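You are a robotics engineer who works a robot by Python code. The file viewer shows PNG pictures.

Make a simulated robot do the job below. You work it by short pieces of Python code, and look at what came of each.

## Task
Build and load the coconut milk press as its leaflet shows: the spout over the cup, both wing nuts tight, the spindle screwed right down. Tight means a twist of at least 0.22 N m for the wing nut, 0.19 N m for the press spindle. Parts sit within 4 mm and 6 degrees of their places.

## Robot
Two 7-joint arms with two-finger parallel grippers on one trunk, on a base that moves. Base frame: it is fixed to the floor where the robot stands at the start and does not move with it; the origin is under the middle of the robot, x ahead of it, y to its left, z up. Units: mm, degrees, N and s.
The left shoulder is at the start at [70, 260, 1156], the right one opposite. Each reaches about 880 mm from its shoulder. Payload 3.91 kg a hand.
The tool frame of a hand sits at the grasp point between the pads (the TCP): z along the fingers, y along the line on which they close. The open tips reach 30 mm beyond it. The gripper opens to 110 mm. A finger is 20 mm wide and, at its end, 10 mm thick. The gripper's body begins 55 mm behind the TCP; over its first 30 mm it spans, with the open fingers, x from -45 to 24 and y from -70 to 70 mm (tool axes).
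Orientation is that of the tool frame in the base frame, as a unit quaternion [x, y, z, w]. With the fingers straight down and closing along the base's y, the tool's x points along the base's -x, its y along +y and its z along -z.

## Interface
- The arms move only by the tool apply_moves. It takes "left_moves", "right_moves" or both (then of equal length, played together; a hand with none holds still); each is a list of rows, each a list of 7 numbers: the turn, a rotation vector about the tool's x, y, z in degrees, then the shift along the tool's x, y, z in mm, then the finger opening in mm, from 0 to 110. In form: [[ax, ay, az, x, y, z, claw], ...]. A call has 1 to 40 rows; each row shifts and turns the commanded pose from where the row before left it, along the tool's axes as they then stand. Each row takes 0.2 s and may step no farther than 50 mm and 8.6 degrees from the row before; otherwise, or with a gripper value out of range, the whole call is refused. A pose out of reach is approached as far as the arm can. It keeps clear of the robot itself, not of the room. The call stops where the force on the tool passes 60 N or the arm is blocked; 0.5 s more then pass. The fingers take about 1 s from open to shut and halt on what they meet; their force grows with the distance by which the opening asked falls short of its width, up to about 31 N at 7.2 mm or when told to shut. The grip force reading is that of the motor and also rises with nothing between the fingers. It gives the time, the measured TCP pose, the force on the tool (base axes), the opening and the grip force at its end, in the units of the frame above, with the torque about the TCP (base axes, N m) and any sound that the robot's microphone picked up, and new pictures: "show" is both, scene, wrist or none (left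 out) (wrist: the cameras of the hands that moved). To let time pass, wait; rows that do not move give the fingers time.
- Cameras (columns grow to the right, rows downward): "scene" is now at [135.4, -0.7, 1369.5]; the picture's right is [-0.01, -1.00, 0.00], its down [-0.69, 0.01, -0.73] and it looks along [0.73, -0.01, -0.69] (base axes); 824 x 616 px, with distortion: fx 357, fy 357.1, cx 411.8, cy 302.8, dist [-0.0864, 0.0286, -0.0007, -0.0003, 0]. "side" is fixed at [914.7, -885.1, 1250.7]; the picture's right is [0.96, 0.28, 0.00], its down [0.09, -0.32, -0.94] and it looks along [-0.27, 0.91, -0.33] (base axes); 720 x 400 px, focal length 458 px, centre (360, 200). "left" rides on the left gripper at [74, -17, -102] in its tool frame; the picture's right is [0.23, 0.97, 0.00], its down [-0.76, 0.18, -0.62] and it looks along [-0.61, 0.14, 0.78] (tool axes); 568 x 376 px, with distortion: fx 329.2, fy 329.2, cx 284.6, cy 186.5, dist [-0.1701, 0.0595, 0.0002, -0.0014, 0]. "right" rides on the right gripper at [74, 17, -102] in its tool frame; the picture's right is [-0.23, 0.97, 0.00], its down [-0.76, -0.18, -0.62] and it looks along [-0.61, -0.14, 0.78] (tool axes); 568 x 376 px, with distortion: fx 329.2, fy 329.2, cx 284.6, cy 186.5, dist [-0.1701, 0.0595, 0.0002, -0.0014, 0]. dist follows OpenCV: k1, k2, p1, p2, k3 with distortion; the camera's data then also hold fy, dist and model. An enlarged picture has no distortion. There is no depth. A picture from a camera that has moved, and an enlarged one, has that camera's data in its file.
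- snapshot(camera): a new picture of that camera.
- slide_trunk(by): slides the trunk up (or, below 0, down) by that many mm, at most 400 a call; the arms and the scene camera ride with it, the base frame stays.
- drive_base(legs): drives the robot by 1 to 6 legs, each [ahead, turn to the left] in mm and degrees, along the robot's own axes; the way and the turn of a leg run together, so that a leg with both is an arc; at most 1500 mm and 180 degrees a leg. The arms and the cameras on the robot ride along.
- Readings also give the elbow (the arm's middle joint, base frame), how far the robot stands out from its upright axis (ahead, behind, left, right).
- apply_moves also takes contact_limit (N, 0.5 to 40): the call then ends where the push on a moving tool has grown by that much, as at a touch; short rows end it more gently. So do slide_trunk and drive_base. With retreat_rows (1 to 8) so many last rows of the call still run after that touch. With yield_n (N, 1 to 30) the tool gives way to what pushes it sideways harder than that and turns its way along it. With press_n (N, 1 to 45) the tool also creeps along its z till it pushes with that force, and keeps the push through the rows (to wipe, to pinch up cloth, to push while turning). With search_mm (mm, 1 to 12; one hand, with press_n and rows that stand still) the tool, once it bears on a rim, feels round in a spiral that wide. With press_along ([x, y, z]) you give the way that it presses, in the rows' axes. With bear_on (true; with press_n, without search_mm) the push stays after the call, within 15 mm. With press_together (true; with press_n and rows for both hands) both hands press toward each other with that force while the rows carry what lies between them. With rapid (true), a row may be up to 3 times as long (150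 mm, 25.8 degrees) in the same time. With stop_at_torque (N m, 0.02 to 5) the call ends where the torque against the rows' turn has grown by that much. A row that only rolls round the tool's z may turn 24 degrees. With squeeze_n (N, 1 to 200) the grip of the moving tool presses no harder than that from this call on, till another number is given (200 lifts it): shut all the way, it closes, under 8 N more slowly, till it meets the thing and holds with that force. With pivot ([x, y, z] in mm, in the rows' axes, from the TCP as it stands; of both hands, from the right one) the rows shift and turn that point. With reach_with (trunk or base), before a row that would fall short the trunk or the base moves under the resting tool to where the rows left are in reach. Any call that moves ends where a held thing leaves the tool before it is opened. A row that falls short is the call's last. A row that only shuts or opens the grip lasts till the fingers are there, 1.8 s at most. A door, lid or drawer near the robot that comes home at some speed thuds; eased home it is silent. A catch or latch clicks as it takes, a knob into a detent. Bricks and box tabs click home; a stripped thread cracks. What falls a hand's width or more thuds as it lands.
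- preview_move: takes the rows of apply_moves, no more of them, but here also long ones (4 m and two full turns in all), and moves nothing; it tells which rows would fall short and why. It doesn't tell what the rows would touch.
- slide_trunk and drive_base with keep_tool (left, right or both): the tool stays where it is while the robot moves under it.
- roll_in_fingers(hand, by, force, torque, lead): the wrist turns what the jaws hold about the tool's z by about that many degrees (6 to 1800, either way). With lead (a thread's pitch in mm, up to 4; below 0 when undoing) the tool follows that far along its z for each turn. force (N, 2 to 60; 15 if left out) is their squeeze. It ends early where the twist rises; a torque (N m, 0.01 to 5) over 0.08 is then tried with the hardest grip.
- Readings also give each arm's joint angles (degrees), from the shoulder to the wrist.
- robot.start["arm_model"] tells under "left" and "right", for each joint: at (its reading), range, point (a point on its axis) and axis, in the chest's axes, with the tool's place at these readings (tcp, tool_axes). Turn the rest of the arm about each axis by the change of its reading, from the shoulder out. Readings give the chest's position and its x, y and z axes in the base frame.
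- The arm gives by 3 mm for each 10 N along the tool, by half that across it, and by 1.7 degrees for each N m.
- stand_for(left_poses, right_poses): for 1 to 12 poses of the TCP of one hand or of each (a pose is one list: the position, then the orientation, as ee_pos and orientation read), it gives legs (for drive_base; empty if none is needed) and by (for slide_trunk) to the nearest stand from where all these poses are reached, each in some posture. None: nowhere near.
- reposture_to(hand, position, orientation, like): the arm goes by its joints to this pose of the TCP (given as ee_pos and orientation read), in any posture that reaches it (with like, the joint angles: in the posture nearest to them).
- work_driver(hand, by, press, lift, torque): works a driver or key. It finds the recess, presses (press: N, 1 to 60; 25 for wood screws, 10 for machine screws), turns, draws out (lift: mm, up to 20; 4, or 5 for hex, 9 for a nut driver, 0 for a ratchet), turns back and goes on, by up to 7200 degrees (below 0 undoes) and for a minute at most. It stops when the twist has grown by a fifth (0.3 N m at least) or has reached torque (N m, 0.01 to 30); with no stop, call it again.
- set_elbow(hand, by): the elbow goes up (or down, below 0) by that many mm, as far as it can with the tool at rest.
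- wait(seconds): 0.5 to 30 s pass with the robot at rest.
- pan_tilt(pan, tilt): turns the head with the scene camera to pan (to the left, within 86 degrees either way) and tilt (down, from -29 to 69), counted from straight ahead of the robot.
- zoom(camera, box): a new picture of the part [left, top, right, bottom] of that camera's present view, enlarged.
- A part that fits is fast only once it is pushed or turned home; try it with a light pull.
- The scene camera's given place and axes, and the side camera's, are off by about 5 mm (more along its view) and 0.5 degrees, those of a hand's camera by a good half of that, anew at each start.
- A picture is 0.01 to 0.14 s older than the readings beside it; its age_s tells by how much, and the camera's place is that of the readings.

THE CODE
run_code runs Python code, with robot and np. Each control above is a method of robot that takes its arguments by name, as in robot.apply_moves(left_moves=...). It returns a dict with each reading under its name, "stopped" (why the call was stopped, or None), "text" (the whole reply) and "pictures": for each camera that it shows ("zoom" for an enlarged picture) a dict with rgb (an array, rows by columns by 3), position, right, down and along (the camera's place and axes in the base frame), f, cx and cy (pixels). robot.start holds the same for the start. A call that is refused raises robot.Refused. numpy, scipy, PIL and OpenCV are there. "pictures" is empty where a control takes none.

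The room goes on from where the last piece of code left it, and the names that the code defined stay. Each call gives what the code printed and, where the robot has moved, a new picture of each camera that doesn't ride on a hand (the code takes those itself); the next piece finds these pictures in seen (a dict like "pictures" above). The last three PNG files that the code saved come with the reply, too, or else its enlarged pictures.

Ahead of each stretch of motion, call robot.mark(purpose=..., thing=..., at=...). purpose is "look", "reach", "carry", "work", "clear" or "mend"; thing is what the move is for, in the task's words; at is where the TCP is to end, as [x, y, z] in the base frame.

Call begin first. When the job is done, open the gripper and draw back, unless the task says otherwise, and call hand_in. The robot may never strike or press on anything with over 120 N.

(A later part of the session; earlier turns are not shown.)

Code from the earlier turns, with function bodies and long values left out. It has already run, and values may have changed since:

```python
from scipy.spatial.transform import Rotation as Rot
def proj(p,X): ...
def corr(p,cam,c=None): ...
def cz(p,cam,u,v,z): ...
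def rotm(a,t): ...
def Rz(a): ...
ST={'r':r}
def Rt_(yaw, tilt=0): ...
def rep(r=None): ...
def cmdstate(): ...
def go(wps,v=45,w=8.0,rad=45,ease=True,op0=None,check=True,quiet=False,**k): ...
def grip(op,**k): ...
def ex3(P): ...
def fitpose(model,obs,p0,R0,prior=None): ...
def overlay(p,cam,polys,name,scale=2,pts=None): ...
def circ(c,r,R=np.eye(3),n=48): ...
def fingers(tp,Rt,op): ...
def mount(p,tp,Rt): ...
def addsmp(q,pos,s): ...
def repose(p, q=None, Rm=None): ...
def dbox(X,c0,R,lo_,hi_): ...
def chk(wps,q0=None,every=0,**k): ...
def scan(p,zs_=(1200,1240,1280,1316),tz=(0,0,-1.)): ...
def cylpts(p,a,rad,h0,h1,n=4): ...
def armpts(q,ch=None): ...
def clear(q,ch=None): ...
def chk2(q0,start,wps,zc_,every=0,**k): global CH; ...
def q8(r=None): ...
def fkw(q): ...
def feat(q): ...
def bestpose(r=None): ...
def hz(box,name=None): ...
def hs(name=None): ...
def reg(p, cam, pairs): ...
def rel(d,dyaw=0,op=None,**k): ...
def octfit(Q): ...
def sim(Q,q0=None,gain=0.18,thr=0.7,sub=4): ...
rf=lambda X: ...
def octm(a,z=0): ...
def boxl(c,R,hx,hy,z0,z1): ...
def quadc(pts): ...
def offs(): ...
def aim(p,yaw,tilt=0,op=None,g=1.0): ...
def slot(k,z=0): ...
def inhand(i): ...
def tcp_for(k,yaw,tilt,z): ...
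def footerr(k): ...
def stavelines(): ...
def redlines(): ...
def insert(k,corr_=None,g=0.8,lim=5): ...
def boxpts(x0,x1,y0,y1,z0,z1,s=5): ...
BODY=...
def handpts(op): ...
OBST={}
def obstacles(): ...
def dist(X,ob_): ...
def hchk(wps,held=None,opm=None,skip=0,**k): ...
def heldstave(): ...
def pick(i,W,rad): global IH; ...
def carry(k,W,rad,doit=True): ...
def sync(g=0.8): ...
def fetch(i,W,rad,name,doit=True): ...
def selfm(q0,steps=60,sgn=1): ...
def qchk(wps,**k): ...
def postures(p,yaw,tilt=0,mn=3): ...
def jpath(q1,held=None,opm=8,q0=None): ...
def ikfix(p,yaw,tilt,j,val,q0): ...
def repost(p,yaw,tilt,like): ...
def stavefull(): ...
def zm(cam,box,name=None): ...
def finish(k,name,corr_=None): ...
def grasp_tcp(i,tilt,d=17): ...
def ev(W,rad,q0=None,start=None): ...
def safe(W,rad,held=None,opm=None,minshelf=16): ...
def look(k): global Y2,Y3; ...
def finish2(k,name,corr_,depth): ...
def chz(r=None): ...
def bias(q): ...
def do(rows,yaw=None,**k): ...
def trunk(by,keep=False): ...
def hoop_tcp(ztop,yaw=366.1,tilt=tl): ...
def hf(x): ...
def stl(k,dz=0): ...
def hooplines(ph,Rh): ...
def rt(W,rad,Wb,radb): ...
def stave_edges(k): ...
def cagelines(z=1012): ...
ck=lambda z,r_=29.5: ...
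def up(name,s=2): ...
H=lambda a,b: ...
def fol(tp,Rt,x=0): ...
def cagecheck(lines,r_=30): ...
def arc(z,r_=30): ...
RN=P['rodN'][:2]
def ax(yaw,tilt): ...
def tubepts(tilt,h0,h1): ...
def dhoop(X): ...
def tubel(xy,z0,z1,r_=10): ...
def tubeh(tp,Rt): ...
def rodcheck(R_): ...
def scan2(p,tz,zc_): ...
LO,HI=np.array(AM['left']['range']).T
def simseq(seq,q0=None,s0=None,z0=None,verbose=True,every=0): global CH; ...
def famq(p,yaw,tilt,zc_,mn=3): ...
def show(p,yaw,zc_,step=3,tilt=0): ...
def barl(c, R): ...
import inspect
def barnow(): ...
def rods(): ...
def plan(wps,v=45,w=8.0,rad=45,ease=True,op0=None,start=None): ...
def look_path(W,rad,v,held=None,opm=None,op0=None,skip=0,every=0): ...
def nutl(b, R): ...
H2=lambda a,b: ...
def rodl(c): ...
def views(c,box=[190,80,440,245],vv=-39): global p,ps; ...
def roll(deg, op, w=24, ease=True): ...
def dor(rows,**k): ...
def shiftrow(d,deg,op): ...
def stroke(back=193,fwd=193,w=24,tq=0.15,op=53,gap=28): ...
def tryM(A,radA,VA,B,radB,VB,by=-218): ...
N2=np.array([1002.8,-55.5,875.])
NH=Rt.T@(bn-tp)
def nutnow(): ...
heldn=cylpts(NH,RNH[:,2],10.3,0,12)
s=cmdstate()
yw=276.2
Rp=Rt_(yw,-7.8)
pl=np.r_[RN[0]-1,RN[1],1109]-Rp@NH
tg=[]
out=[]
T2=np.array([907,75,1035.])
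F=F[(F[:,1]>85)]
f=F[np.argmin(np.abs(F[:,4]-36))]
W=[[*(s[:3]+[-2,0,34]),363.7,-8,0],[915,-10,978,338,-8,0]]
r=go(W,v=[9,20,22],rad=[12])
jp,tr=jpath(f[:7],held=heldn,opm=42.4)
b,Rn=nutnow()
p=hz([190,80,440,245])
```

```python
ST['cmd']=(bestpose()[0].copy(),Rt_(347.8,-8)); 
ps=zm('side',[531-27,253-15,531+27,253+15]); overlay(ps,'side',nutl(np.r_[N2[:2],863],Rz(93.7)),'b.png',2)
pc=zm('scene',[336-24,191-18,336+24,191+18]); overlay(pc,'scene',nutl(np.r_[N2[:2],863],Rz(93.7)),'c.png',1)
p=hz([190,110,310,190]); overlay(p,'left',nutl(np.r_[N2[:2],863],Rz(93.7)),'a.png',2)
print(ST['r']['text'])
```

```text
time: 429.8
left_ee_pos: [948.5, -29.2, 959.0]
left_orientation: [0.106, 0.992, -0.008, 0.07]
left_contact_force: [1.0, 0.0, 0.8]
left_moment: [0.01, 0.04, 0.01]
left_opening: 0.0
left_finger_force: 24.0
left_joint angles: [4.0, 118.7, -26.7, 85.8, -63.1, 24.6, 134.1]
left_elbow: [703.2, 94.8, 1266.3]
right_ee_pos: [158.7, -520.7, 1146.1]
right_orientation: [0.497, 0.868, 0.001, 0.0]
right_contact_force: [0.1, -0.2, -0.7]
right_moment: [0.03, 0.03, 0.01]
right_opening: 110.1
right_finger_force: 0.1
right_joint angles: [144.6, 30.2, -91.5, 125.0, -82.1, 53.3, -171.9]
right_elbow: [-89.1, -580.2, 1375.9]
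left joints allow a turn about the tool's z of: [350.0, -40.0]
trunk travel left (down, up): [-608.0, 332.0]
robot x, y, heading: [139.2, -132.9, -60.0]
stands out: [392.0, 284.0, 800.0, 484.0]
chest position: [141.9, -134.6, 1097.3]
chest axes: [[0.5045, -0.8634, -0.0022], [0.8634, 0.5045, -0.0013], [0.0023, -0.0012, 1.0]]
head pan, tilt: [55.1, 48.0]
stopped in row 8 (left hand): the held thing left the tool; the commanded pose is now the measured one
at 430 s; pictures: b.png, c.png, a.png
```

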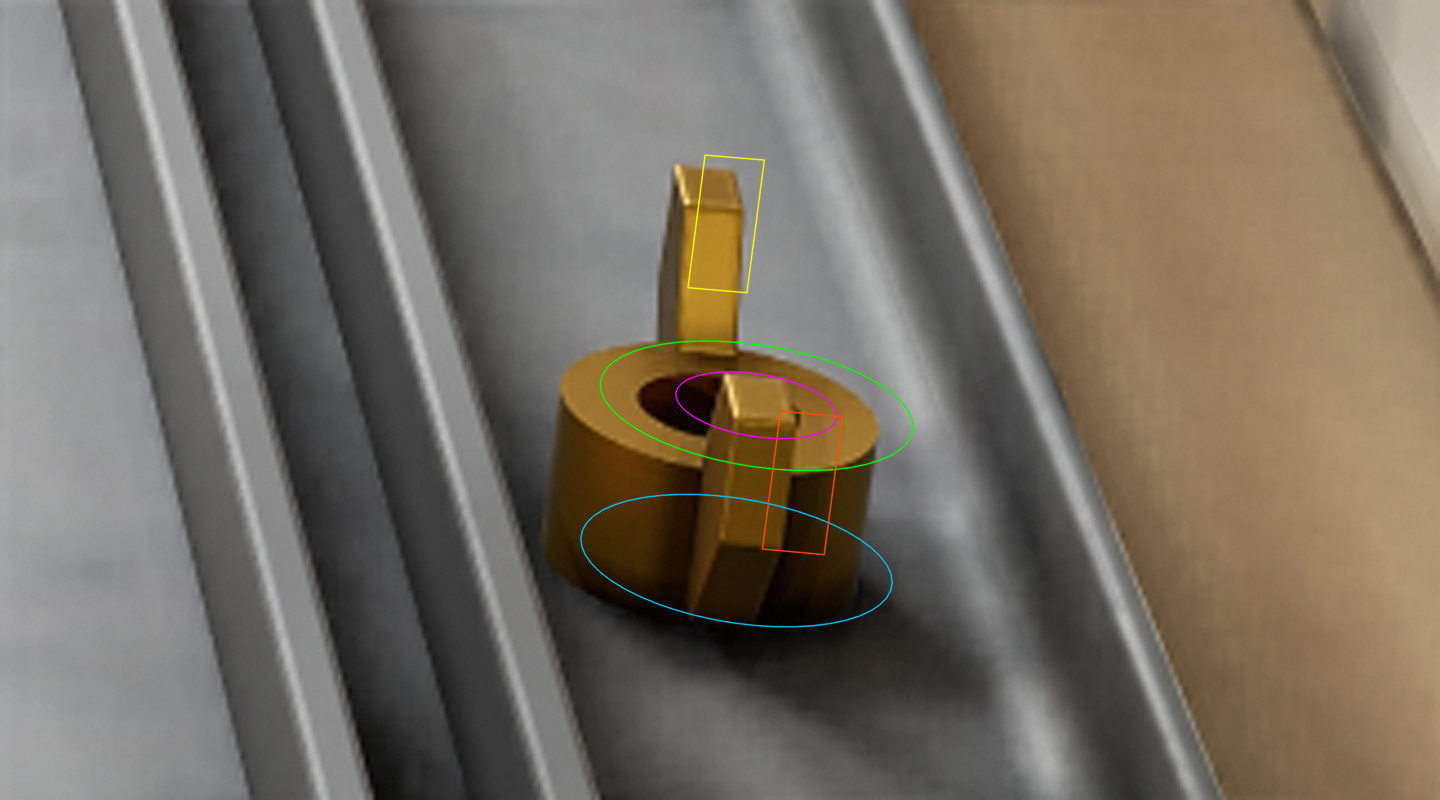

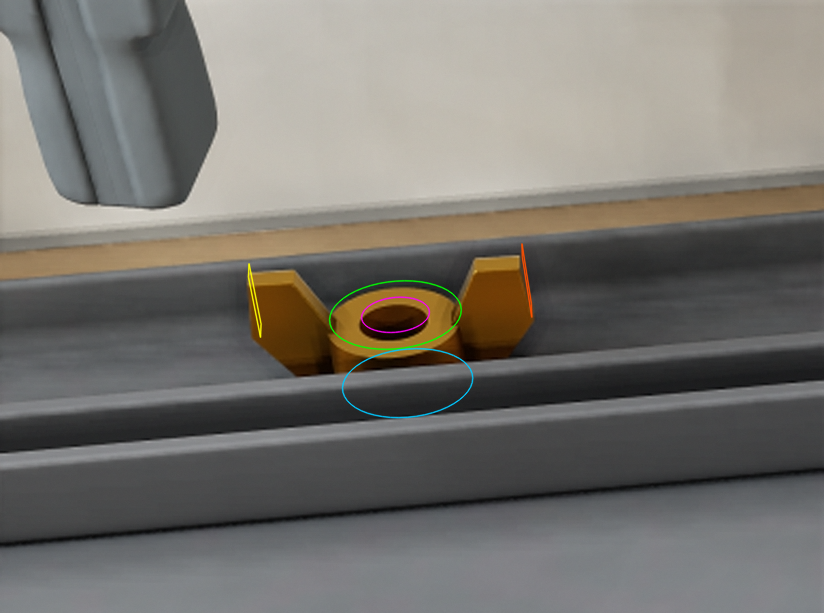

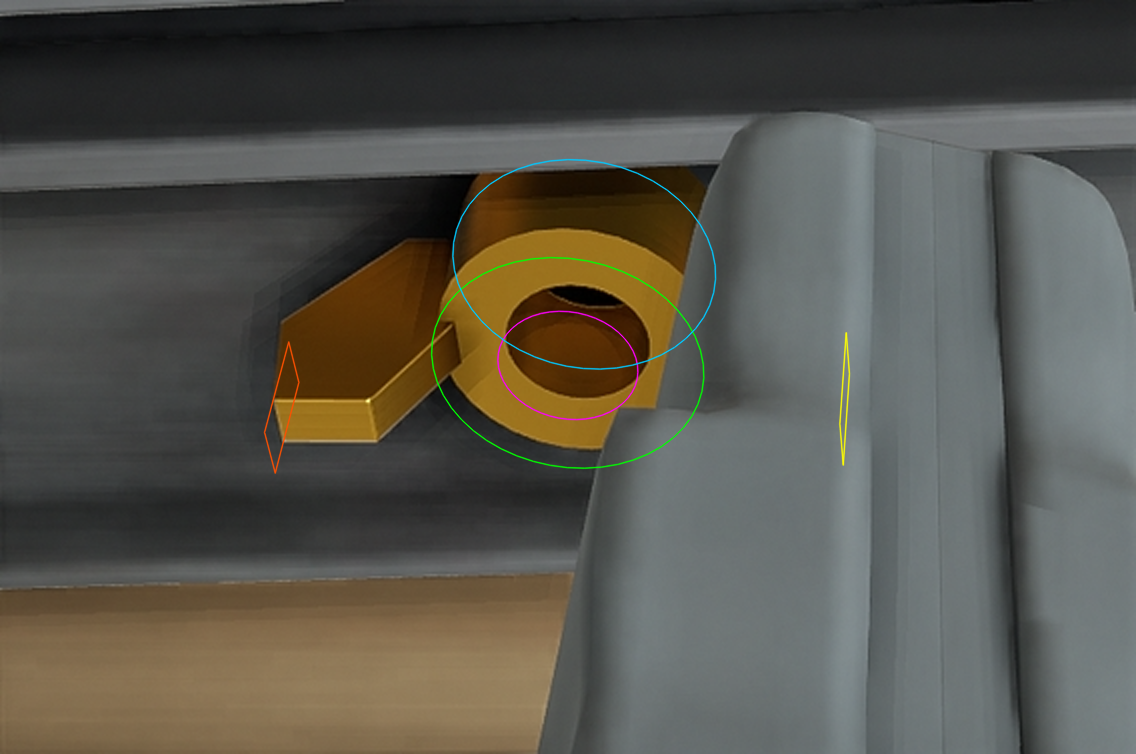

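```python
pp=hz([0,0,568,376],'a.png')
print(BODY.min(0),BODY.max(0))
for z0,z1 in [(-85,-55),(-115,-85),(-150,-115),(-200,-150)]:
    m=(BODY[:,2]>=z0)&(BODY[:,2]<=z1)
    if m.any(): print(z0,z1,BODY[m].min(0)[:2],BODY[m].max(0)[:2])
p=hz([190,110,310,190])
print('bore',cz(p,'left',*H2(577,341),875),'wing',cz(p,'left',*H2(327,421),884.4))
for nm,(a,b_),zs in [('rail top inner',(300,181),(875,877)),('rail top outer',(300,127),(875,877)),('rim outer',(300,580),(874,876)),('rim bright',(300,568),(874,876))]:
    print(nm,[np.round(cz(p,'left',*H2(a,b_),z),1) for z in zs])
ps=zm('side',[531-27,253-15,531+27,253+15])
print('side nut',cz(ps,'side',*H2(719,406),875))
for nm,(a,b_) in [('rail inner top',(500,400)),('rail outer top',(463,400)),('rim bright',(1040,400)),('rim outer',(1058,400))]:
    print(nm,[np.round(cz(ps,'side',*H2(a,b_),z),1) for z in (874,876,878)])
```

```text
[ -46.  -57. -135.] [102.  57. -55.]
-85 -55 [-46. -57.] [24. 57.]
-115 -85 [-46. -57.] [102.  57.]
-150 -115 [-42.97 -42.97] [102.    42.97]
bore [1000.35  -54.63  875.  ] wing [1000.9   -71.99  884.4 ]
rail top inner [array([986.4, -73.7, 875. ]), array([984.9, -73.2, 877. ])]
rail top outer [array([981.7, -73.1, 875. ]), array([980.3, -72.6, 877. ])]
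rim outer [array([1027.4,  -79.1,  874. ]), array([1025.4,  -78.5,  876. ])]
rim bright [array([1026. ,  -78.9,  874. ]), array([1024.1,  -78.3,  876. ])]
side nut [1000.33  -56.43  875.  ]
rail inner top [array([985.9, -57.4, 874. ]), array([985.5, -61.8, 876. ]), array([985.2, -66.2, 878. ])]
rail outer top [array([983.4, -58.1, 874. ]), array([983.1, -62.5, 876. ]), array([982.7, -66.9, 878. ])]
rim bright [array([1022.2,  -47.1,  874. ]), array([1021.6,  -51.5,  876. ]), array([1021.,  -56.,  878.])]
rim outer [array([1023.4,  -46.8,  874. ]), array([1022.8,  -51.2,  876. ]), array([1022.2,  -55.7,  878. ])]
at 430 s; pictures: a.png
```

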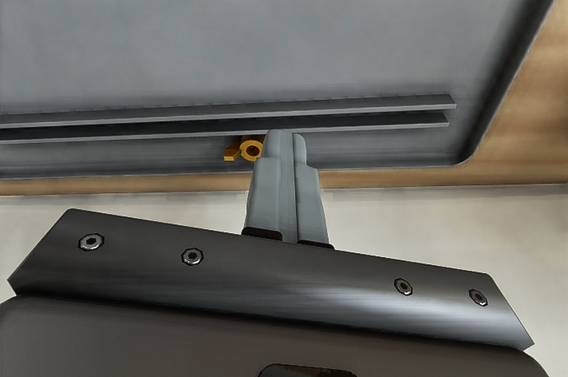

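```python
p=hz([120,160,240,240]); p['rgb']=np.clip((p['rgb']/255.)**1.0*255,0,255).astype(np.uint8)
wl=lambda z:np.array([[1057-0.086*y,y,z] for y in (-200,-100,0,100)])
overlay(p,'left',[wl(860),wl(900)],'a.png',2)
ps=zm('side',[520,200,610,250]); overlay(ps,'side',[np.array([[1057-0.086*y,y,860] for y in (-200,-100,0,100,200,300)])],'b.png',2)
```

```text
at 430 s; pictures: a.png, b.png
```

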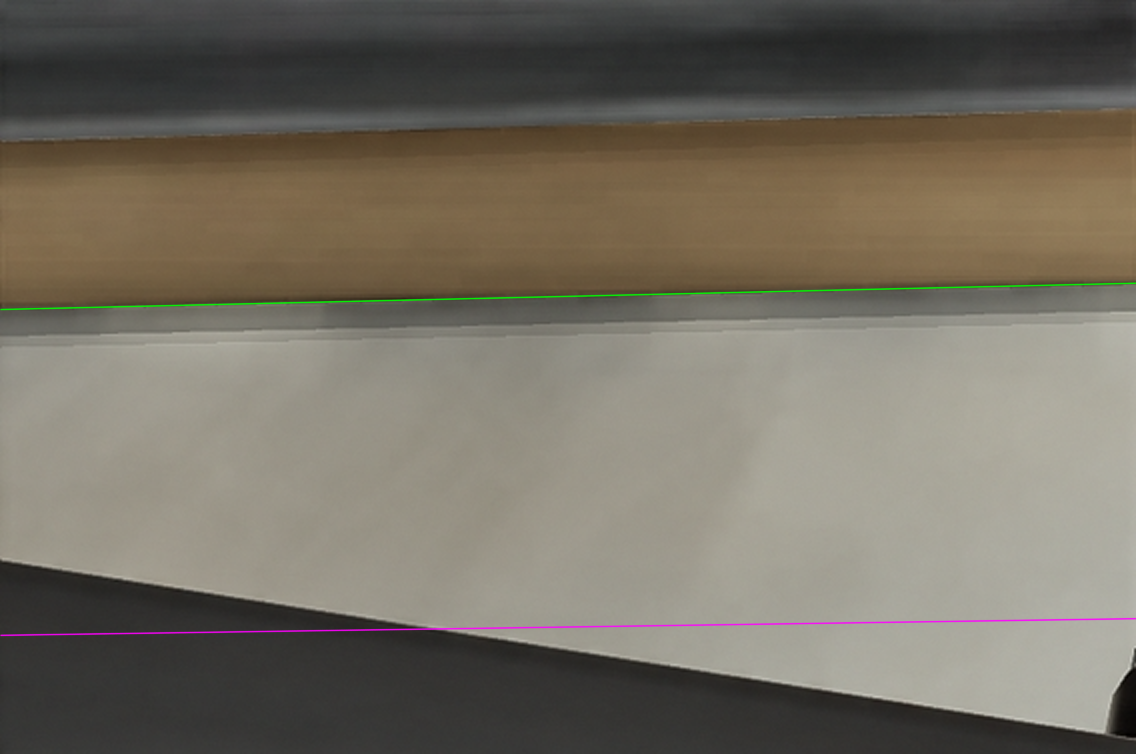

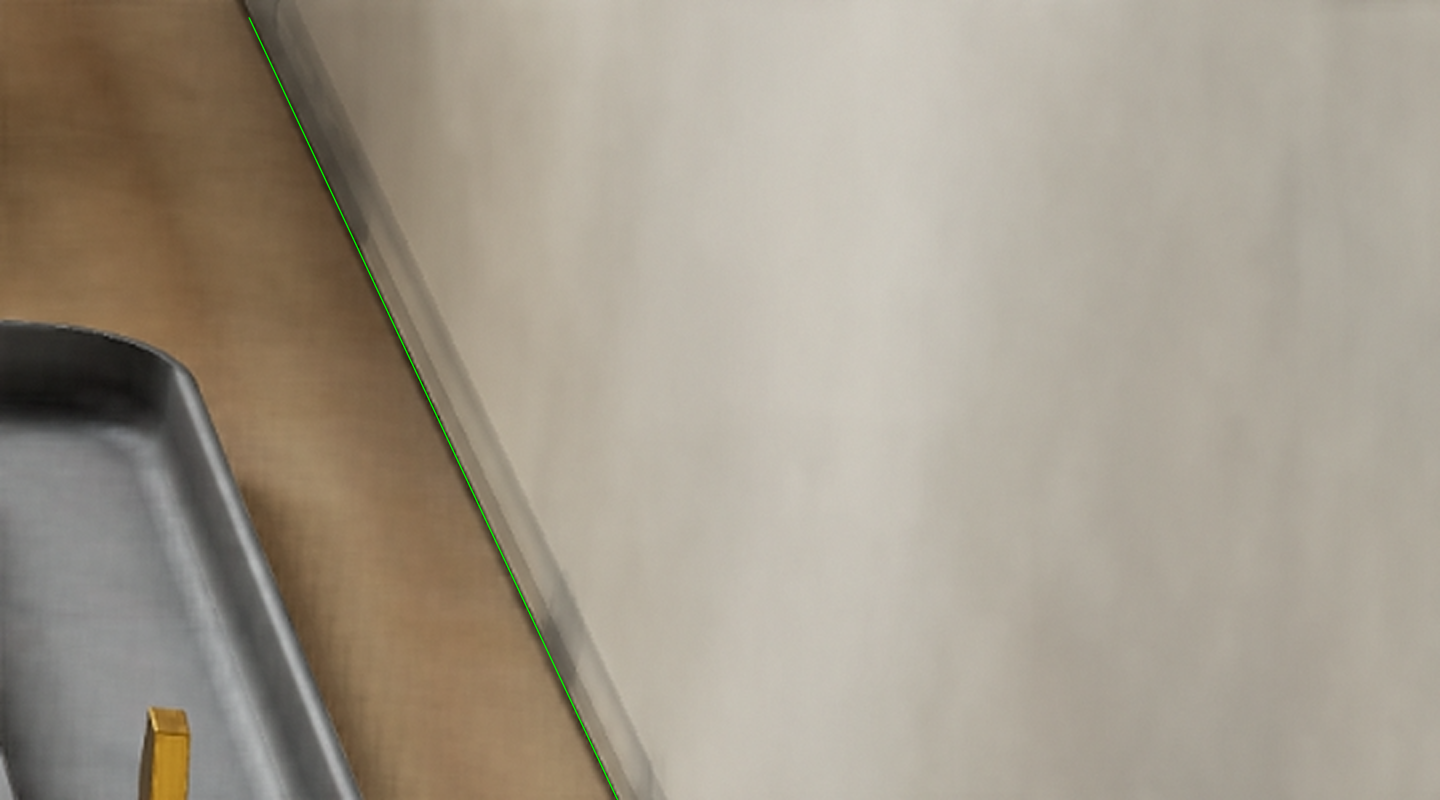

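```python
def Rt3(yaw,tilt,ro): return Rt_(yaw,tilt)@rotm([1,0,0],np.radians(ro))
exec(inspect.getsource(sim).replace('def sim(','def sim3(').replace('Rt_(s[3],s[4])','Rt3(s[3],s[4],s[6])'))
def plan3(W,rad,v,start,w=7.6):
    # W rows: x,y,z,yaw,tilt,op,roll
    W=np.array(W,float); st=np.array(start,float)
    Q=plan([x[:6] for x in W],v=v,w=w,rad=rad,start=st[:6])
    W2=W[:,:6].copy(); W2[:,5]=W[:,6]; s2=st[:6].copy(); s2[5]=st[6]
    Q2=plan(list(W2),v=v,w=w,rad=rad,start=s2)
    return np.c_[Q,Q2[:,5]]
def rows3(Q):
    p,R=ST['cmd']; rows=[]
    for q in Q:
        R2=Rt3(q[3],q[4],q[6]); rv=np.degrees(Rot.from_matrix(R.T@R2).as_rotvec()); d=R.T@(q[:3]-p)
        rows.append([*map(float,rv),*map(float,d),float(np.clip(q[5],0,110))]); p,R=q[:3],R2
    return rows
def chk3(Q,q0=None,held=None,opm=None,skip=0,lim=25):
    qs=sim3(Q,q0); cl=[clear(q) for q in qs]; o=obstacles(); bb={}
    t=np.linspace(0,len(Q)-1,5*len(Q)); D=np.stack([np.interp(t,np.arange(len(Q)),Q[:,j]) for j in range(7)],1)
    for q in D[skip:]:
        R=Rt3(q[3],q[4],q[6]); X=handpts(q[5] if opm is None else opm)@R.T+q[:3]
        d={n:dist(X,v_) for n,v_ in o.items()}; d['hwall']=(1057-X[:,0]-0.086*X[:,1]).min()
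        if held is not None: Xh=held@R.T+q[:3]; d.update({'held-'+n:dist(Xh,v_) for n,v_ in o.items()})
        for n,v_ in d.items(): bb[n]=min(bb.get(n,999),v_)
    print('n',len(Q),'err %.1f'%max(np.linalg.norm(fkw(q)[0]-s_[:3]) for q,s_ in zip(qs,Q)),{k:int(min(c[k] for c in cl)) for k in cl[0]},'marg',int(np.minimum(qs-LO,HI-qs).min()),np.round(qs[-1]).astype(int).tolist(),{n:round(float(x),1) for n,x in bb.items() if x<lim})
    return qs[-1]
OBST['rack']=('box',np.array([978.,-90,869]),OBST['rack'][2],np.array([-10,-200,-6]),np.array([10,200,6]))
OBST['rimB']=('box',np.array([1022.,-55,870]),OBST['rack'][2],np.array([-1.5,-300,-7]),np.array([1.5,200,6]))
N2=np.array([1000.35,-55.0,875.]); wd=np.array([np.cos(np.radians(92.2)),np.sin(np.radians(92.2)),0])
for ro in (6,-6): print(ro,Rt3(272.2,0,ro)[:,2])
print(cmdstate())
for yw in (186,140,96):
    R=Rt_(yw,0); pl=np.r_[RN[:2],1107]-R@[13,0,44.2]
    show(pl,yw,1098.5,4)
```

```text
6 [-0.1  -0.   -0.99]
-6 [ 0.1   0.   -0.99]
[948.14 -29.16 959.93 347.8   -8.     0.  ]
-- [ 894.  213. 1151.] 1098.5 29
   [-10 130 -75  39 -80  88 -94] m4 sh14 lf73 wl93 [ 691   54 1313]
   [ -3 135 -72  51 -63  79 -74] m11 sh10 lf75 wl93 [ 659   65 1346]
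   [  0 139 -77  60 -41  77 -54] m7 sh5 lf80 wl92 [ 637   67 1366]
   [  0 142 -84  64 -15  77 -34] m5 sh6 lf83 wl93 [ 625   64 1377]
   [ -1 142 -92  64  12  77 -14] m4 sh8 lf84 wl99 [ 625   63 1378]
   [ -2 140 -99  60  38  77   6] m7 sh16 lf80 wl101 [ 633   70 1368]
   [   0  136 -104   52   61   79   26] m11 sh28 lf69 wl96 [ 643   88 1349]
   [   6  130 -103   41   78   86   46] m5 sh30 lf52 wl92 [ 651  120 1318]
-- [ 897.  223. 1151.] 1098.5 33
   [ -15  126  -83   34  -79  100 -145] m4 sh20 lf69 wl87 [ 707   53 1290]
   [  -5  133  -75   46  -66   83 -125] m14 sh9 lf72 wl89 [ 672   65 1332]
   [  -1  137  -77   55  -45   79 -105] m9 sh3 lf78 wl89 [ 646   70 1356]
   [  0 140 -84  61 -20  79 -85] m6 sh5 lf80 wl88 [ 632   69 1369]
   [ -1 141 -91  62   6  79 -65] m6 sh10 lf81 wl93 [ 628   69 1372]
   [ -1 139 -98  59  32  79 -45] m7 sh19 lf77 wl98 [ 633   76 1364]
   [   1  135 -103   52   55   80  -25] m11 sh27 lf67 wl94 [ 642   94 1346]
   [   7  130 -102   40   73   88   -5] m11 sh31 lf50 wl88 [ 650  124 1316]
   [ 165   54   97   34  -79  100 -145] m4 sh20 lf69 wl87 [ 707   53 1290]
-- [ 905.  227. 1151.] 1098.5 33
   [-19 123 -90  28 -76 109 171] m5 sh28 lf64 wl78 [ 719   56 1268]
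   [  -8  130  -77   41  -63   87 -169] m16 sh11 lf70 wl80 [ 684   62 1318]
   [  -2  135  -78   52  -44   82 -149] m11 sh4 lf75 wl80 [ 657   69 1346]
   [  -1  138  -84   57  -20   80 -129] m8 sh5 lf78 wl79 [ 641   71 1360]
   [   0  139  -91   59    6   80 -109] m8 sh12 lf78 wl84 [ 636   74 1363]
   [  0 137 -97  55  31  81 -89] m9 sh22 lf72 wl89 [ 639   84 1355]
   [   3  133 -101   48   53   83  -69] m13 sh25 lf61 wl85 [ 646  104 1335]
   [ 10 127 -98  35  70  94 -49] m13 sh29 lf42 wl79 [ 655  135 1300]
   [164  55  96  31 -74 101 176] m5 sh20 lf66 wl80 [ 710   56 1283]
at 430 s; pictures: none, as the robot has not moved
```

```python
R3=Rt3(272.2,12,-7); tipc=np.r_[N2[:2],876.8]-14.5*wd+np.array([1.0,0,0]); g3=tipc-30*R3[:,2]; print(g3,R3[:,2])
s7=np.r_[cmdstate(),0.]
hv=g3+np.array([-1,0,20.])
W=[[*(g3+[-16,2,42]),280,10,11,-6],[*hv,272.2,12,11,-7]]
Q=plan3(W,[18],[10,12,7],s7); q1=chk3(Q)
Q2=plan3([[*g3,272.2,12,11,-7]],1,[5,5],Q[-1]); q2=chk3(Q2,q1)
NH=np.array([0,0,0.]); 
NH=R3.T@(np.r_[N2[:2],863.5]-g3); NH[1]=0; print(NH)
RNH=Rt_(272.2,12).T@Rz(92.2); heldn=cylpts(NH,RNH[:,2],10.3,0,12)
for yw in (96.2,120):
    Rp=Rt_(yw,12); pl=np.r_[RN[0]-1,RN[1],1109]-Rp@NH; print(pl)
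    W3=[[*(g3+[-3,0,30]),272.2,12,0,-7],[915,0,975,215,12,0,0],[885,110,1075,140,12,0,0],[pl[0]-12,pl[1]-40,pl[2]+3,yw+5,12,0,0],[*pl,yw,12,0,0]]
    Q3=plan3(W3,[12,50,50,20],[8,16,30,30,16,8],Q2[-1]); q3=chk3(Q3,q2,held=heldn,opm=4,skip=5); print({k:int(x) for k,x in clear(q3).items()})
```

```text
[998.49 -75.82 905.93] [ 0.11  0.21 -0.97]
n 12 err 0.1 {'shelf': 106, 'bracket': 176, 'leaflet': 55, 'wall': 37} marg 14 [-37, 131, -19, 72, -45, 37, 70] {'rack': 17.8, 'rimB': 21.4, 'hwall': 15.5}
n 5 err 0.0 {'shelf': 119, 'bracket': 228, 'leaflet': 102, 'wall': 36} marg 16 [-39, 129, -16, 72, -47, 34, 69] {'rack': 0.0, 'traytop': 9.8, 'rimB': 4.6, 'hwall': 14.5}
[11.46  0.   45.79]
[ 903.54  235.01 1151.41]
n 29 err 0.1 {'shelf': 10, 'bracket': 9, 'leaflet': 59, 'wall': 37} marg 3 [8, 134, -85, 50, -18, 89, -128] {'rack': 18.8, 'rimB': 23.1, 'rodN': 19.3, 'hwall': 16.7, 'held-rack': 10.1, 'held-traytop': 20.2, 'held-rimB': 13.3, 'held-rodN': 8.8}
{'shelf': 24, 'bracket': 21, 'leaflet': 59, 'wall': 82}
[ 895.41  232.35 1151.41]
n 28 err 0.1 {'shelf': 2, 'bracket': 8, 'leaflet': 64, 'wall': 37} marg 2 [11, 139, -81, 58, -31, 80, -113] {'rack': 18.8, 'rimB': 23.1, 'rodN': 21.4, 'hwall': 16.7, 'held-rack': 10.1, 'held-traytop': 20.2, 'held-rimB': 13.3, 'held-rodN': 8.8}
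{'shelf': 11, 'bracket': 14, 'leaflet': 64, 'wall': 106}
at 430 s; pictures: none, as the robot has not moved
```

```python
yw=96.2; Rp=Rt_(yw,12); pl=np.r_[RN[0]-1,RN[1],1109]-Rp@NH
for tl in (12,16):
  Rp=Rt_(yw,tl); pl=np.r_[RN[0]-1,RN[1],1109]-Rp@NH
  for m1,y1,m2,y2,m3 in [((905,0,965),190,(845,170,1060),100,(850,250,1140)),((905,0,965),190,(850,200,1070),100,(862,255,1150)),((890,10,960),150,(840,190,1060),96,(860,255,1148)),((890,10,960),150,(830,210,1060),96,(850,270,1148))]:
    W3=[[*(g3+[-3,0,30]),272.2,12,0,-7],[*m1,y1,12,0,0],[*m2,y2,tl+4,0,0],[*m3,yw,tl+2,0,0],[pl[0]-12,pl[1]+4,pl[2]+2,yw,tl,0,0],[*pl,yw,tl,0,0]]
    Q3=plan3(W3,[12,50,50,30,8],[8,16,30,30,22,12,8],Q2[-1]); print(tl,m1,m2,m3); q3=chk3(Q3,q2,held=heldn,opm=4,skip=15); print('    ',{k:int(x) for k,x in clear(q3).items()})
show(pl,yw,1098.5,3,tilt=12)
```

```text
12 (905, 0, 965) (845, 170, 1060) (850, 250, 1140)
n 33 err 0.1 {'shelf': 23, 'bracket': 21, 'leaflet': 59, 'wall': 37} marg 3 [8, 134, -85, 50, -18, 89, -128] {'bar': 8.8, 'rodN': 9.0, 'held-rack': 21.9, 'held-rodN': 8.8}
     {'shelf': 24, 'bracket': 21, 'leaflet': 59, 'wall': 82}
12 (905, 0, 965) (850, 200, 1070) (862, 255, 1150)
n 32 err 0.1 {'shelf': 24, 'bracket': 23, 'leaflet': 59, 'wall': 37} marg 4 [8, 135, -86, 50, -16, 89, -127] {'bar': 5.5, 'rodN': 2.8, 'held-rack': 21.8, 'held-bar': 20.0, 'held-rodN': 9.0}
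     {'shelf': 25, 'bracket': 23, 'leaflet': 59, 'wall': 82}
12 (890, 10, 960) (840, 190, 1060) (860, 255, 1148)
n 33 err 0.1 {'shelf': 25, 'bracket': 24, 'leaflet': 59, 'wall': 37} marg 3 [9, 135, -86, 51, -14, 89, -125] {'tubeN': 24.1, 'bar': 1.1, 'rodN': 6.0, 'held-rack': 20.2, 'held-bar': 23.7, 'held-rodN': 9.0}
     {'shelf': 25, 'bracket': 24, 'leaflet': 59, 'wall': 82}
12 (890, 10, 960) (830, 210, 1060) (850, 270, 1148)
n 34 err 0.1 {'shelf': 25, 'bracket': 24, 'leaflet': 59, 'wall': 37} marg 3 [9, 135, -86, 51, -14, 89, -125] {'tubeN': 20.6, 'bar': 2.4, 'rodN': 11.5, 'held-rack': 20.3, 'held-rodN': 9.0}
     {'shelf': 26, 'bracket': 24, 'leaflet': 59, 'wall': 82}
16 (905, 0, 965) (845, 170, 1060) (850, 250, 1140)
n 33 err 0.1 {'shelf': 37, 'bracket': 39, 'leaflet': 53, 'wall': 37} marg 3 [11, 133, -86, 48, -16, 92, -127] {'bar': 7.9, 'rodN': 8.4, 'held-rack': 21.9, 'held-rodN': 9.0}
     {'shelf': 37, 'bracket': 39, 'leaflet': 53, 'wall': 82}
16 (905, 0, 965) (850, 200, 1070) (862, 255, 1150)
n 32 err 0.1 {'shelf': 39, 'bracket': 41, 'leaflet': 53, 'wall': 37} marg 4 [12, 133, -86, 48, -15, 92, -125] {'bar': 5.1, 'rodN': 2.3, 'held-rack': 21.8, 'held-bar': 20.3, 'held-rodN': 9.0}
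     {'shelf': 39, 'bracket': 41, 'leaflet': 53, 'wall': 83}
16 (890, 10, 960) (840, 190, 1060) (860, 255, 1148)
n 33 err 0.1 {'shelf': 40, 'bracket': 43, 'leaflet': 53, 'wall': 37} marg 3 [12, 133, -86, 48, -13, 92, -124] {'tubeN': 21.8, 'bar': 0.0, 'rodN': 5.9, 'held-rack': 20.2, 'held-bar': 24.4, 'held-rodN': 9.0}
     {'shelf': 40, 'bracket': 43, 'leaflet': 53, 'wall': 83}
16 (890, 10, 960) (830, 210, 1060) (850, 270, 1148)
n 34 err 0.1 {'shelf': 40, 'bracket': 43, 'leaflet': 53, 'wall': 37} marg 3 [12, 133, -86, 48, -13, 92, -124] {'tubeN': 19.1, 'bar': 2.9, 'rodN': 11.4, 'held-rack': 20.2, 'held-rodN': 9.0}
     {'shelf': 40, 'bracket': 43, 'leaflet': 53, 'wall': 83}
-- [ 903.  238. 1150.] 1098.5 25
   [  -6  123  -89   28  -60  109 -174] m6 sh22 lf51 wl83 [ 698   90 1278]
   [   1  129  -83   39  -49   97 -159] m18 sh14 lf57 wl82 [ 672   98 1310]
   [   6  132  -83   46  -34   91 -144] m15 sh14 lf58 wl82 [ 651  107 1328]
   [   8  134  -86   50  -18   89 -129] m12 sh24 lf59 wl82 [ 637  115 1337]
   [  10  135  -89   51   -1   88 -114] m12 sh38 lf57 wl85 [ 629  123 1339]
   [ 12 134 -93  50  17  89 -99] m12 sh55 lf53 wl90 [ 626  132 1334]
   [ 15 132 -95  46  33  91 -84] m14 sh63 lf46 wl90 [ 629  145 1320]
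   [ 19 129 -95  39  48  96 -69] m18 sh60 lf34 wl86 [ 635  160 1298]
   [ 26 123 -90  29  60 108 -54] m7 sh60 lf17 wl82 [ 648  175 1262]
at 430 s; pictures: none, as the robot has not moved
```

```python
TL=16
R3=Rt3(272.2,TL,-7); tipc=np.r_[N2[:2],877.0]-13.5*wd+np.array([1.3,0,0]); g3=tipc-30*R3[:,2]; print(g3)
hv=g3+np.array([-1,0,19.])
W=[[*(g3+[-16,2,42]),280,TL-2,10.5,-6],[*hv,272.2,TL,10.5,-7]]
Q=plan3(W,[18],[10,12,6],s7); q1=chk3(Q)
rows=rows3(Q); print(robot.preview_move(left_moves=rows)['text'])
robot.mark(purpose='mend',thing='second wing nut',at=[float(x) for x in g3])
r=do(rows,yaw=272.2,contact_limit=8); rep(); S7=Q[-1].copy()
tp,Rt=bestpose(); print(tp,hv,{k:int(x) for k,x in clear(r['left_joint angles']).items()})
def nutl(b,R):
    prof=[(8,12),(15,21.4),(20.6,21.4),(21.9,11.5),(13,2),(10.3,2)]
    w=[np.array([b+R@[s_*x,y,z] for x,z in prof]) for s_ in (1,-1) for y in (2,-2)]
    return [circ(b+R@[0,0,12],10.4,R),circ(b+R@[0,0,12],5.3,R),circ(b,10.4,R)]+w
p=hz([190,60,400,200]); p['rgb']=np.clip((p['rgb']/255.)**0.7*255,0,255).astype(np.uint8)
overlay(p,'left',nutl(np.r_[N2[:2],863],Rz(92.2))+fingers(g3,R3,10.5),'a.png',2)
ps=zm('side',[531-45,253-35,531+45,253+15]); overlay(ps,'side',nutl(np.r_[N2[:2],863],Rz(92.2))+fingers(tp,Rt,10.5),'b.png',2)
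```

```text
[998.83 -76.83 905.62]
n 13 err 0.1 {'shelf': 107, 'bracket': 177, 'leaflet': 55, 'wall': 38} marg 12 [-41, 133, -18, 71, -47, 38, 70] {'rack': 16.4, 'rimB': 19.8, 'hwall': 15.5}
every row is in reach
stop: None | tcp [997.4 -77.4 925.4] yaw 270.48 tilt 16.05 roll 7.11 open 9.3 grip 0.1 F [0.4, 0.8, -0.4] M [0.02, 0.0, 0.0]
   q [-41.0, 134.2, -20.5, 72.2, -44.2, 38.0, 71.6] elbow [735.1, -82.6, 1269.4] chest z 1097.4 t 433.7
   >> left joints allow a turn about the tool's z of: [270.0, -120.0]
[997.29 -76.83 924.85] [997.83 -76.83 924.62] {'shelf': 124, 'bracket': 245, 'leaflet': 110, 'wall': 38}
at 434 s; pictures: scene, side, a.png, b.png
```

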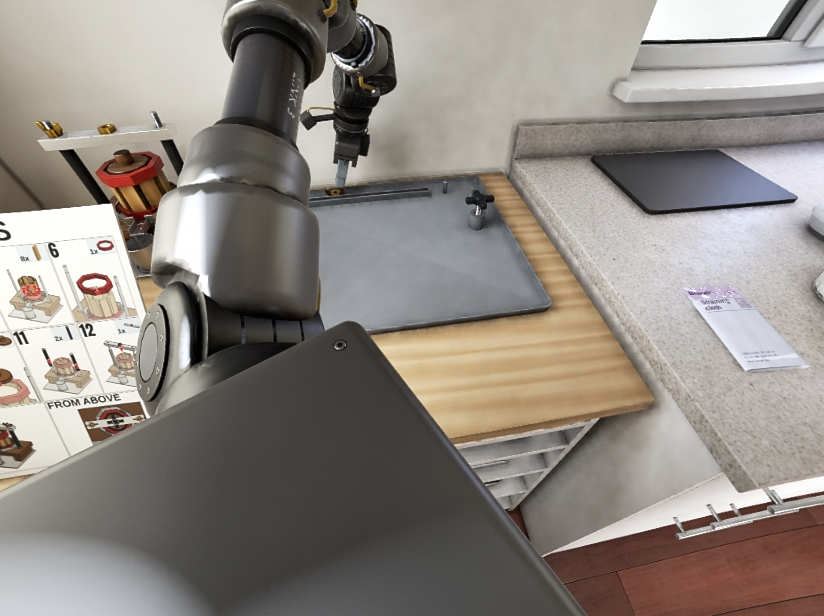

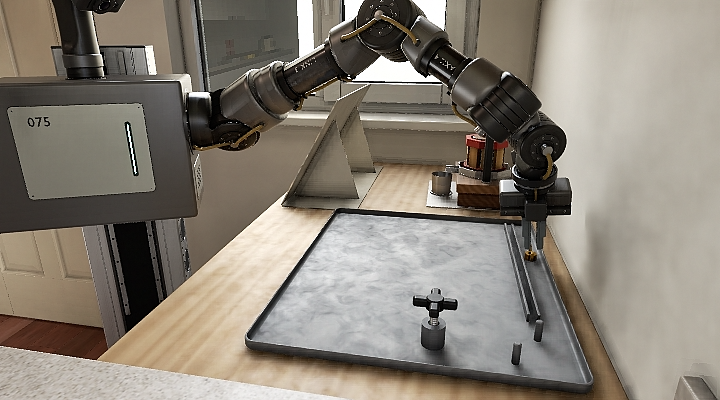

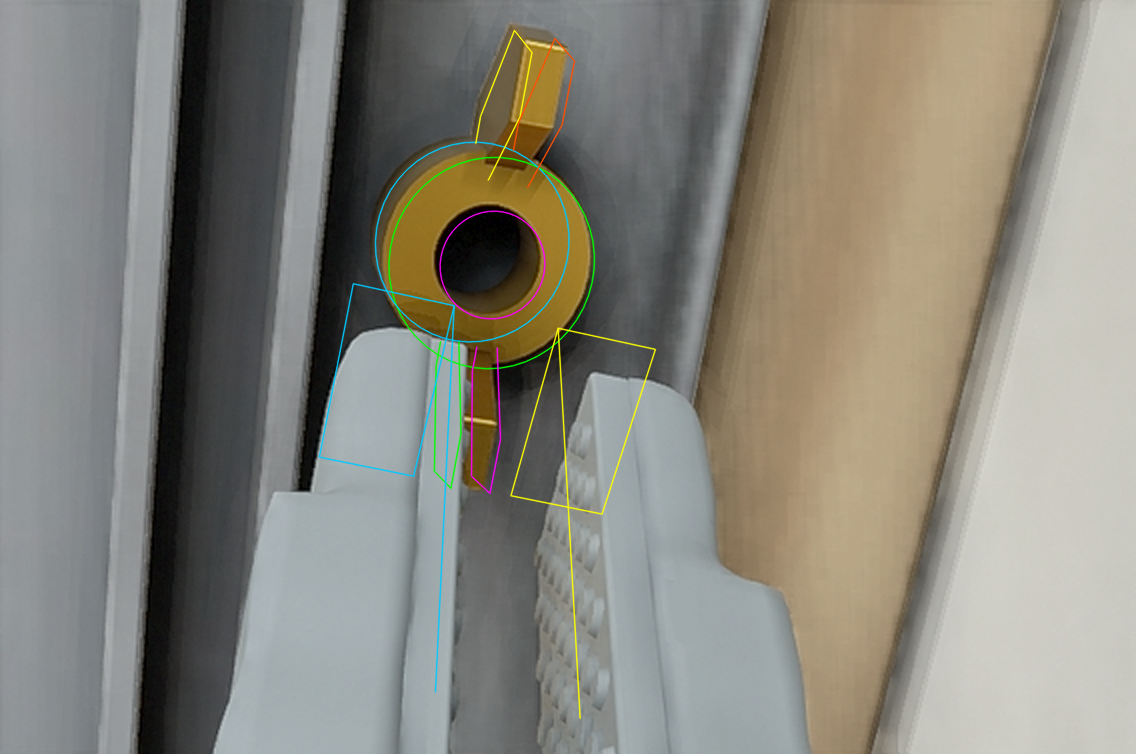

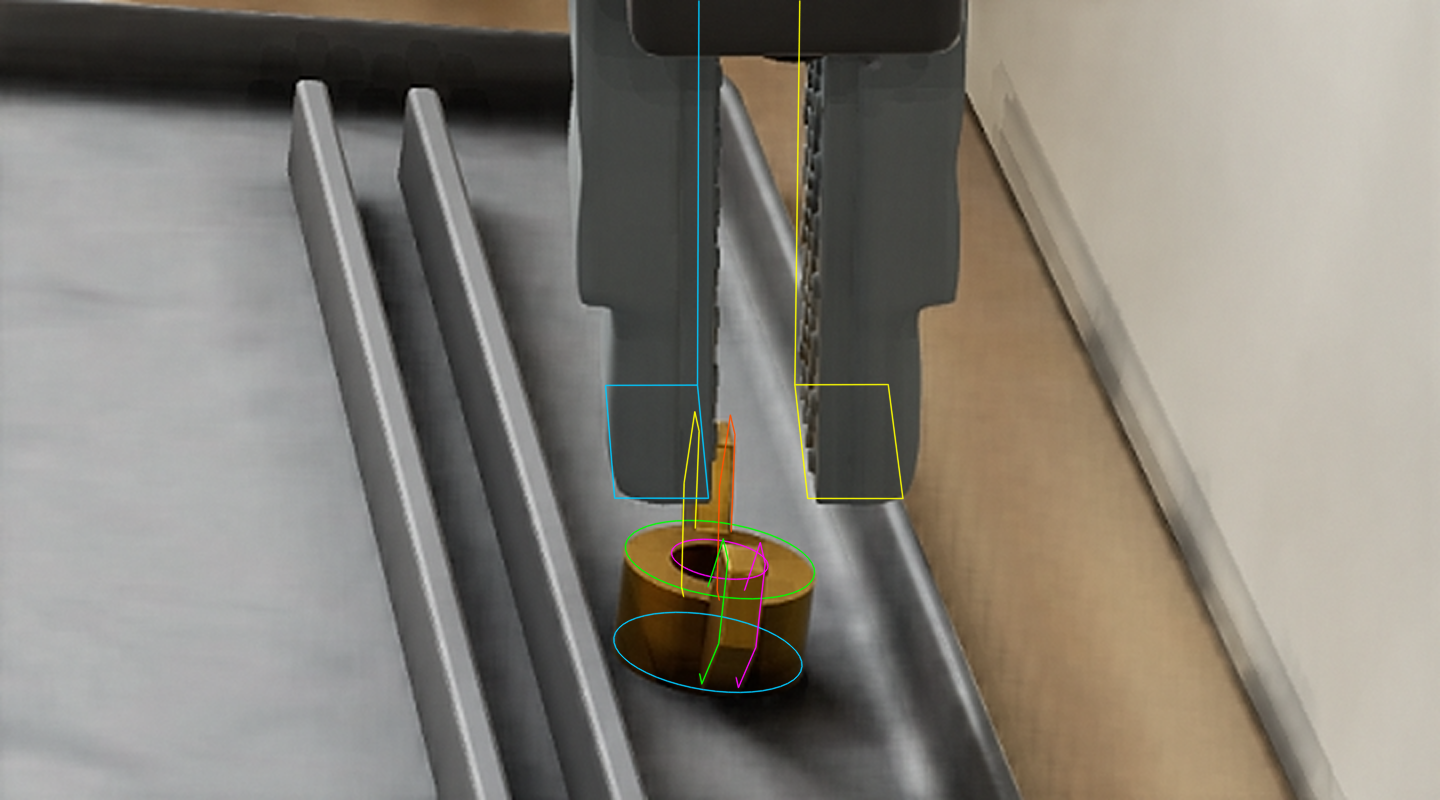

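```python
base=g3+np.array([-1.3,0,0])+np.array([-0.2,0.5,-0.2])
Q=np.array([[*(base+d),272.2,TL,o,-7] for d,o in [([0.2,0,15],10.5),([0.3,0,10.5],10.5),([0.4,0,6.5],10.5),([0.9,0,4],7.4),([1.6,0,2],7.4),([1.8,0,0.8],7.4),([1.8,0,0],7.4)]])
r=do(rows3(Q),yaw=272.2,contact_limit=2.5); rep(); S7=Q[-1].copy()
tp,Rt=bestpose(); print(tp,tp+30*Rt[:,2])
if not r['stopped']: r=grip(0,squeeze_n=200)
tp,Rt=bestpose(); print(tp,tp+30*Rt[:,2])
p=hz([190,60,400,200]); p['rgb']=np.clip((p['rgb']/255.)**0.7*255,0,255).astype(np.uint8)
overlay(p,'left',nutl(np.r_[N2[:2],863],Rz(92.2)),'a.png',2)
ps=zm('side',[531-27,253-17,531+27,253+13]); overlay(ps,'side',nutl(np.r_[N2[:2],863],Rz(92.2))+fingers(tp,Rt,4),'b.png',2)
```

```text
stop: None | tcp [999.  -75.3 905.6] yaw 270.65 tilt 16.12 roll 7.05 open 6.9 grip 0.1 F [-0.1, 0.7, -0.4] M [-0.02, 0.04, 0.04]
   q [-43.4, 133.7, -20.5, 72.2, -41.3, 37.1, 73.7] elbow [740.8, -86.6, 1264.4] chest z 1097.4 t 435.4
   >> left joints allow a turn about the tool's z of: [270.0, -120.0]
[999.13 -76.43 906.34] [1002.58  -68.1   877.72]
stop: None | tcp [999.2 -75.4 905.2] yaw 270.49 tilt 16.13 roll 7.03 open 3.0 grip 31.0 F [0.2, 0.2, -1.0] M [0.0, -0.03, 0.0]
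   q [-43.5, 133.6, -20.5, 72.1, -41.3, 37.2, 73.7] elbow [742.3, -89.1, 1262.3] chest z 1097.4 t 436.2
   >> left joints allow a turn about the tool's z of: [270.0, -120.0]
[999.04 -75.64 905.5 ] [1002.48  -67.32  876.88]
at 436 s; pictures: scene, side, a.png, b.png
```

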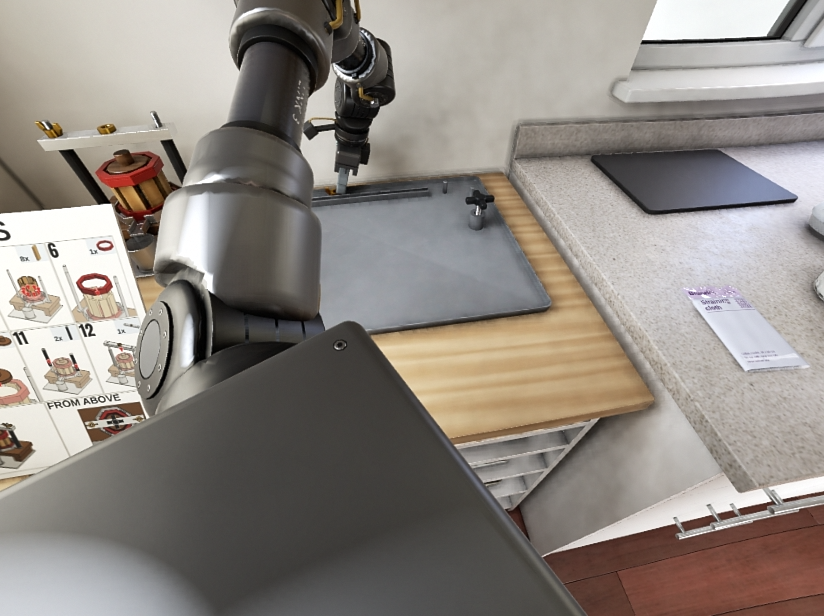

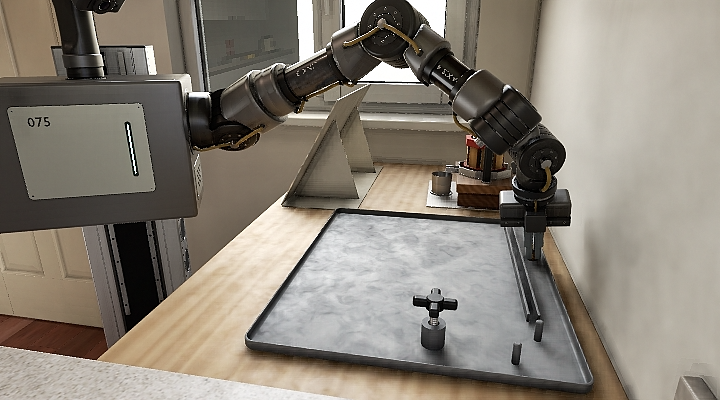

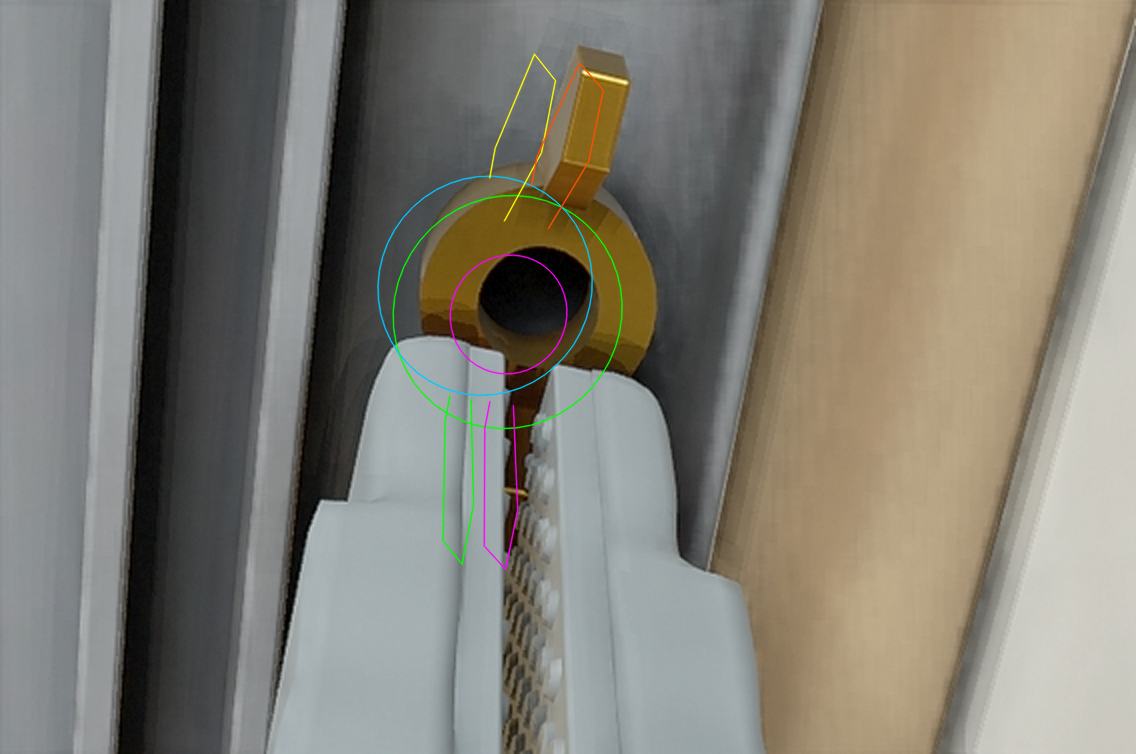

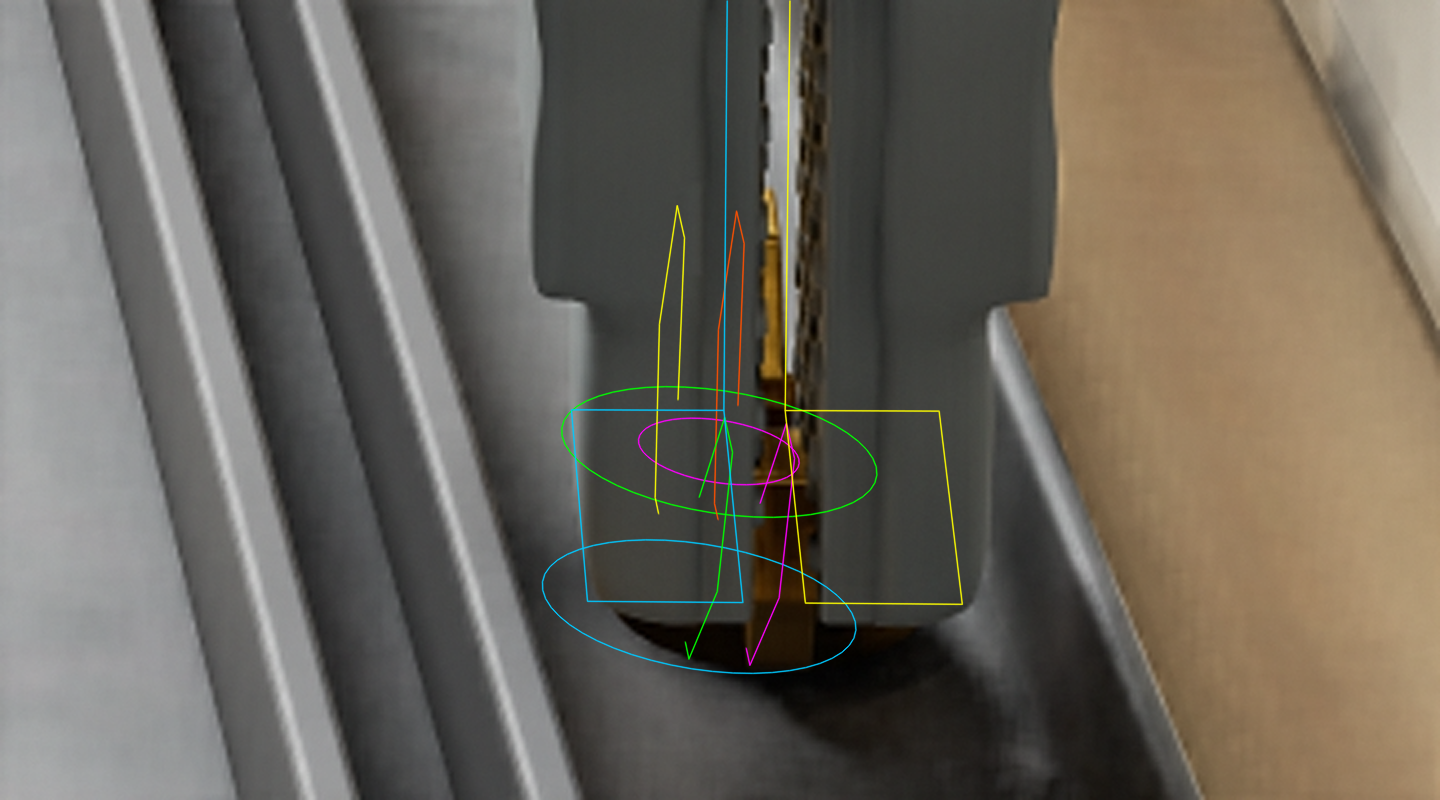

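```python
from scipy.optimize import least_squares
tp,Rt=bestpose()
def nutpose(x):  # x: offset x, y, z in the tool, pitch
    Rh=rotm([0,1,0],np.radians(x[3]))@np.array([[1,0,0],[0,-1,0],[0,0,-1.]]); return np.array(x[:3]),Rh
PTS=np.array([[0,0,12],[20.6,0,21.4],[15,0,21.4],[21.9,0,11.5]]); UV=np.array([H2(538.5,305.5),H2(604,76),H2(587,167),H2(602,51)])
def fitnut(p,tp,Rt,UV,zc=None,x0=(11,0,46,-16),prior=None):
    c=corr(p,'left')
    def res(x):
        b,Rh=nutpose(x); X=(PTS@Rh.T+b)@Rt.T+tp
        e=(proj(c,X)-UV).ravel()
        ex=[(x[1])*2]
        if zc is not None: ex.append(((tp+Rt@b)[2]-zc)*6)
        if prior is not None: ex+= [(x[2]-prior[2])*2,(x[3]-prior[3])*0.5]
        return np.r_[e,ex]
    o=least_squares(res,x0); return o.x,o.fun
x,e=fitnut(p,tp,Rt,UV,zc=864.0); print(x,np.round(e,1))
NH,RNH=nutpose(x); XN=x.copy(); b,Rn=nutnow(); print(b,Rn[:,2])
overlay(p,'left',nutl(b,Rn),'a.png',2)
heldn=cylpts(NH,RNH[:,2],10.3,0,12)
```

```text
[ 10.74   0.04  46.68 -10.59] [-0.1 -0.   0.9  4.9  0.7 -4.8 -1.6 -0.3  0.1  0.2]
[1004.04  -52.36  864.03] [-0.12 -0.1   0.99]
at 436 s; pictures: a.png
```

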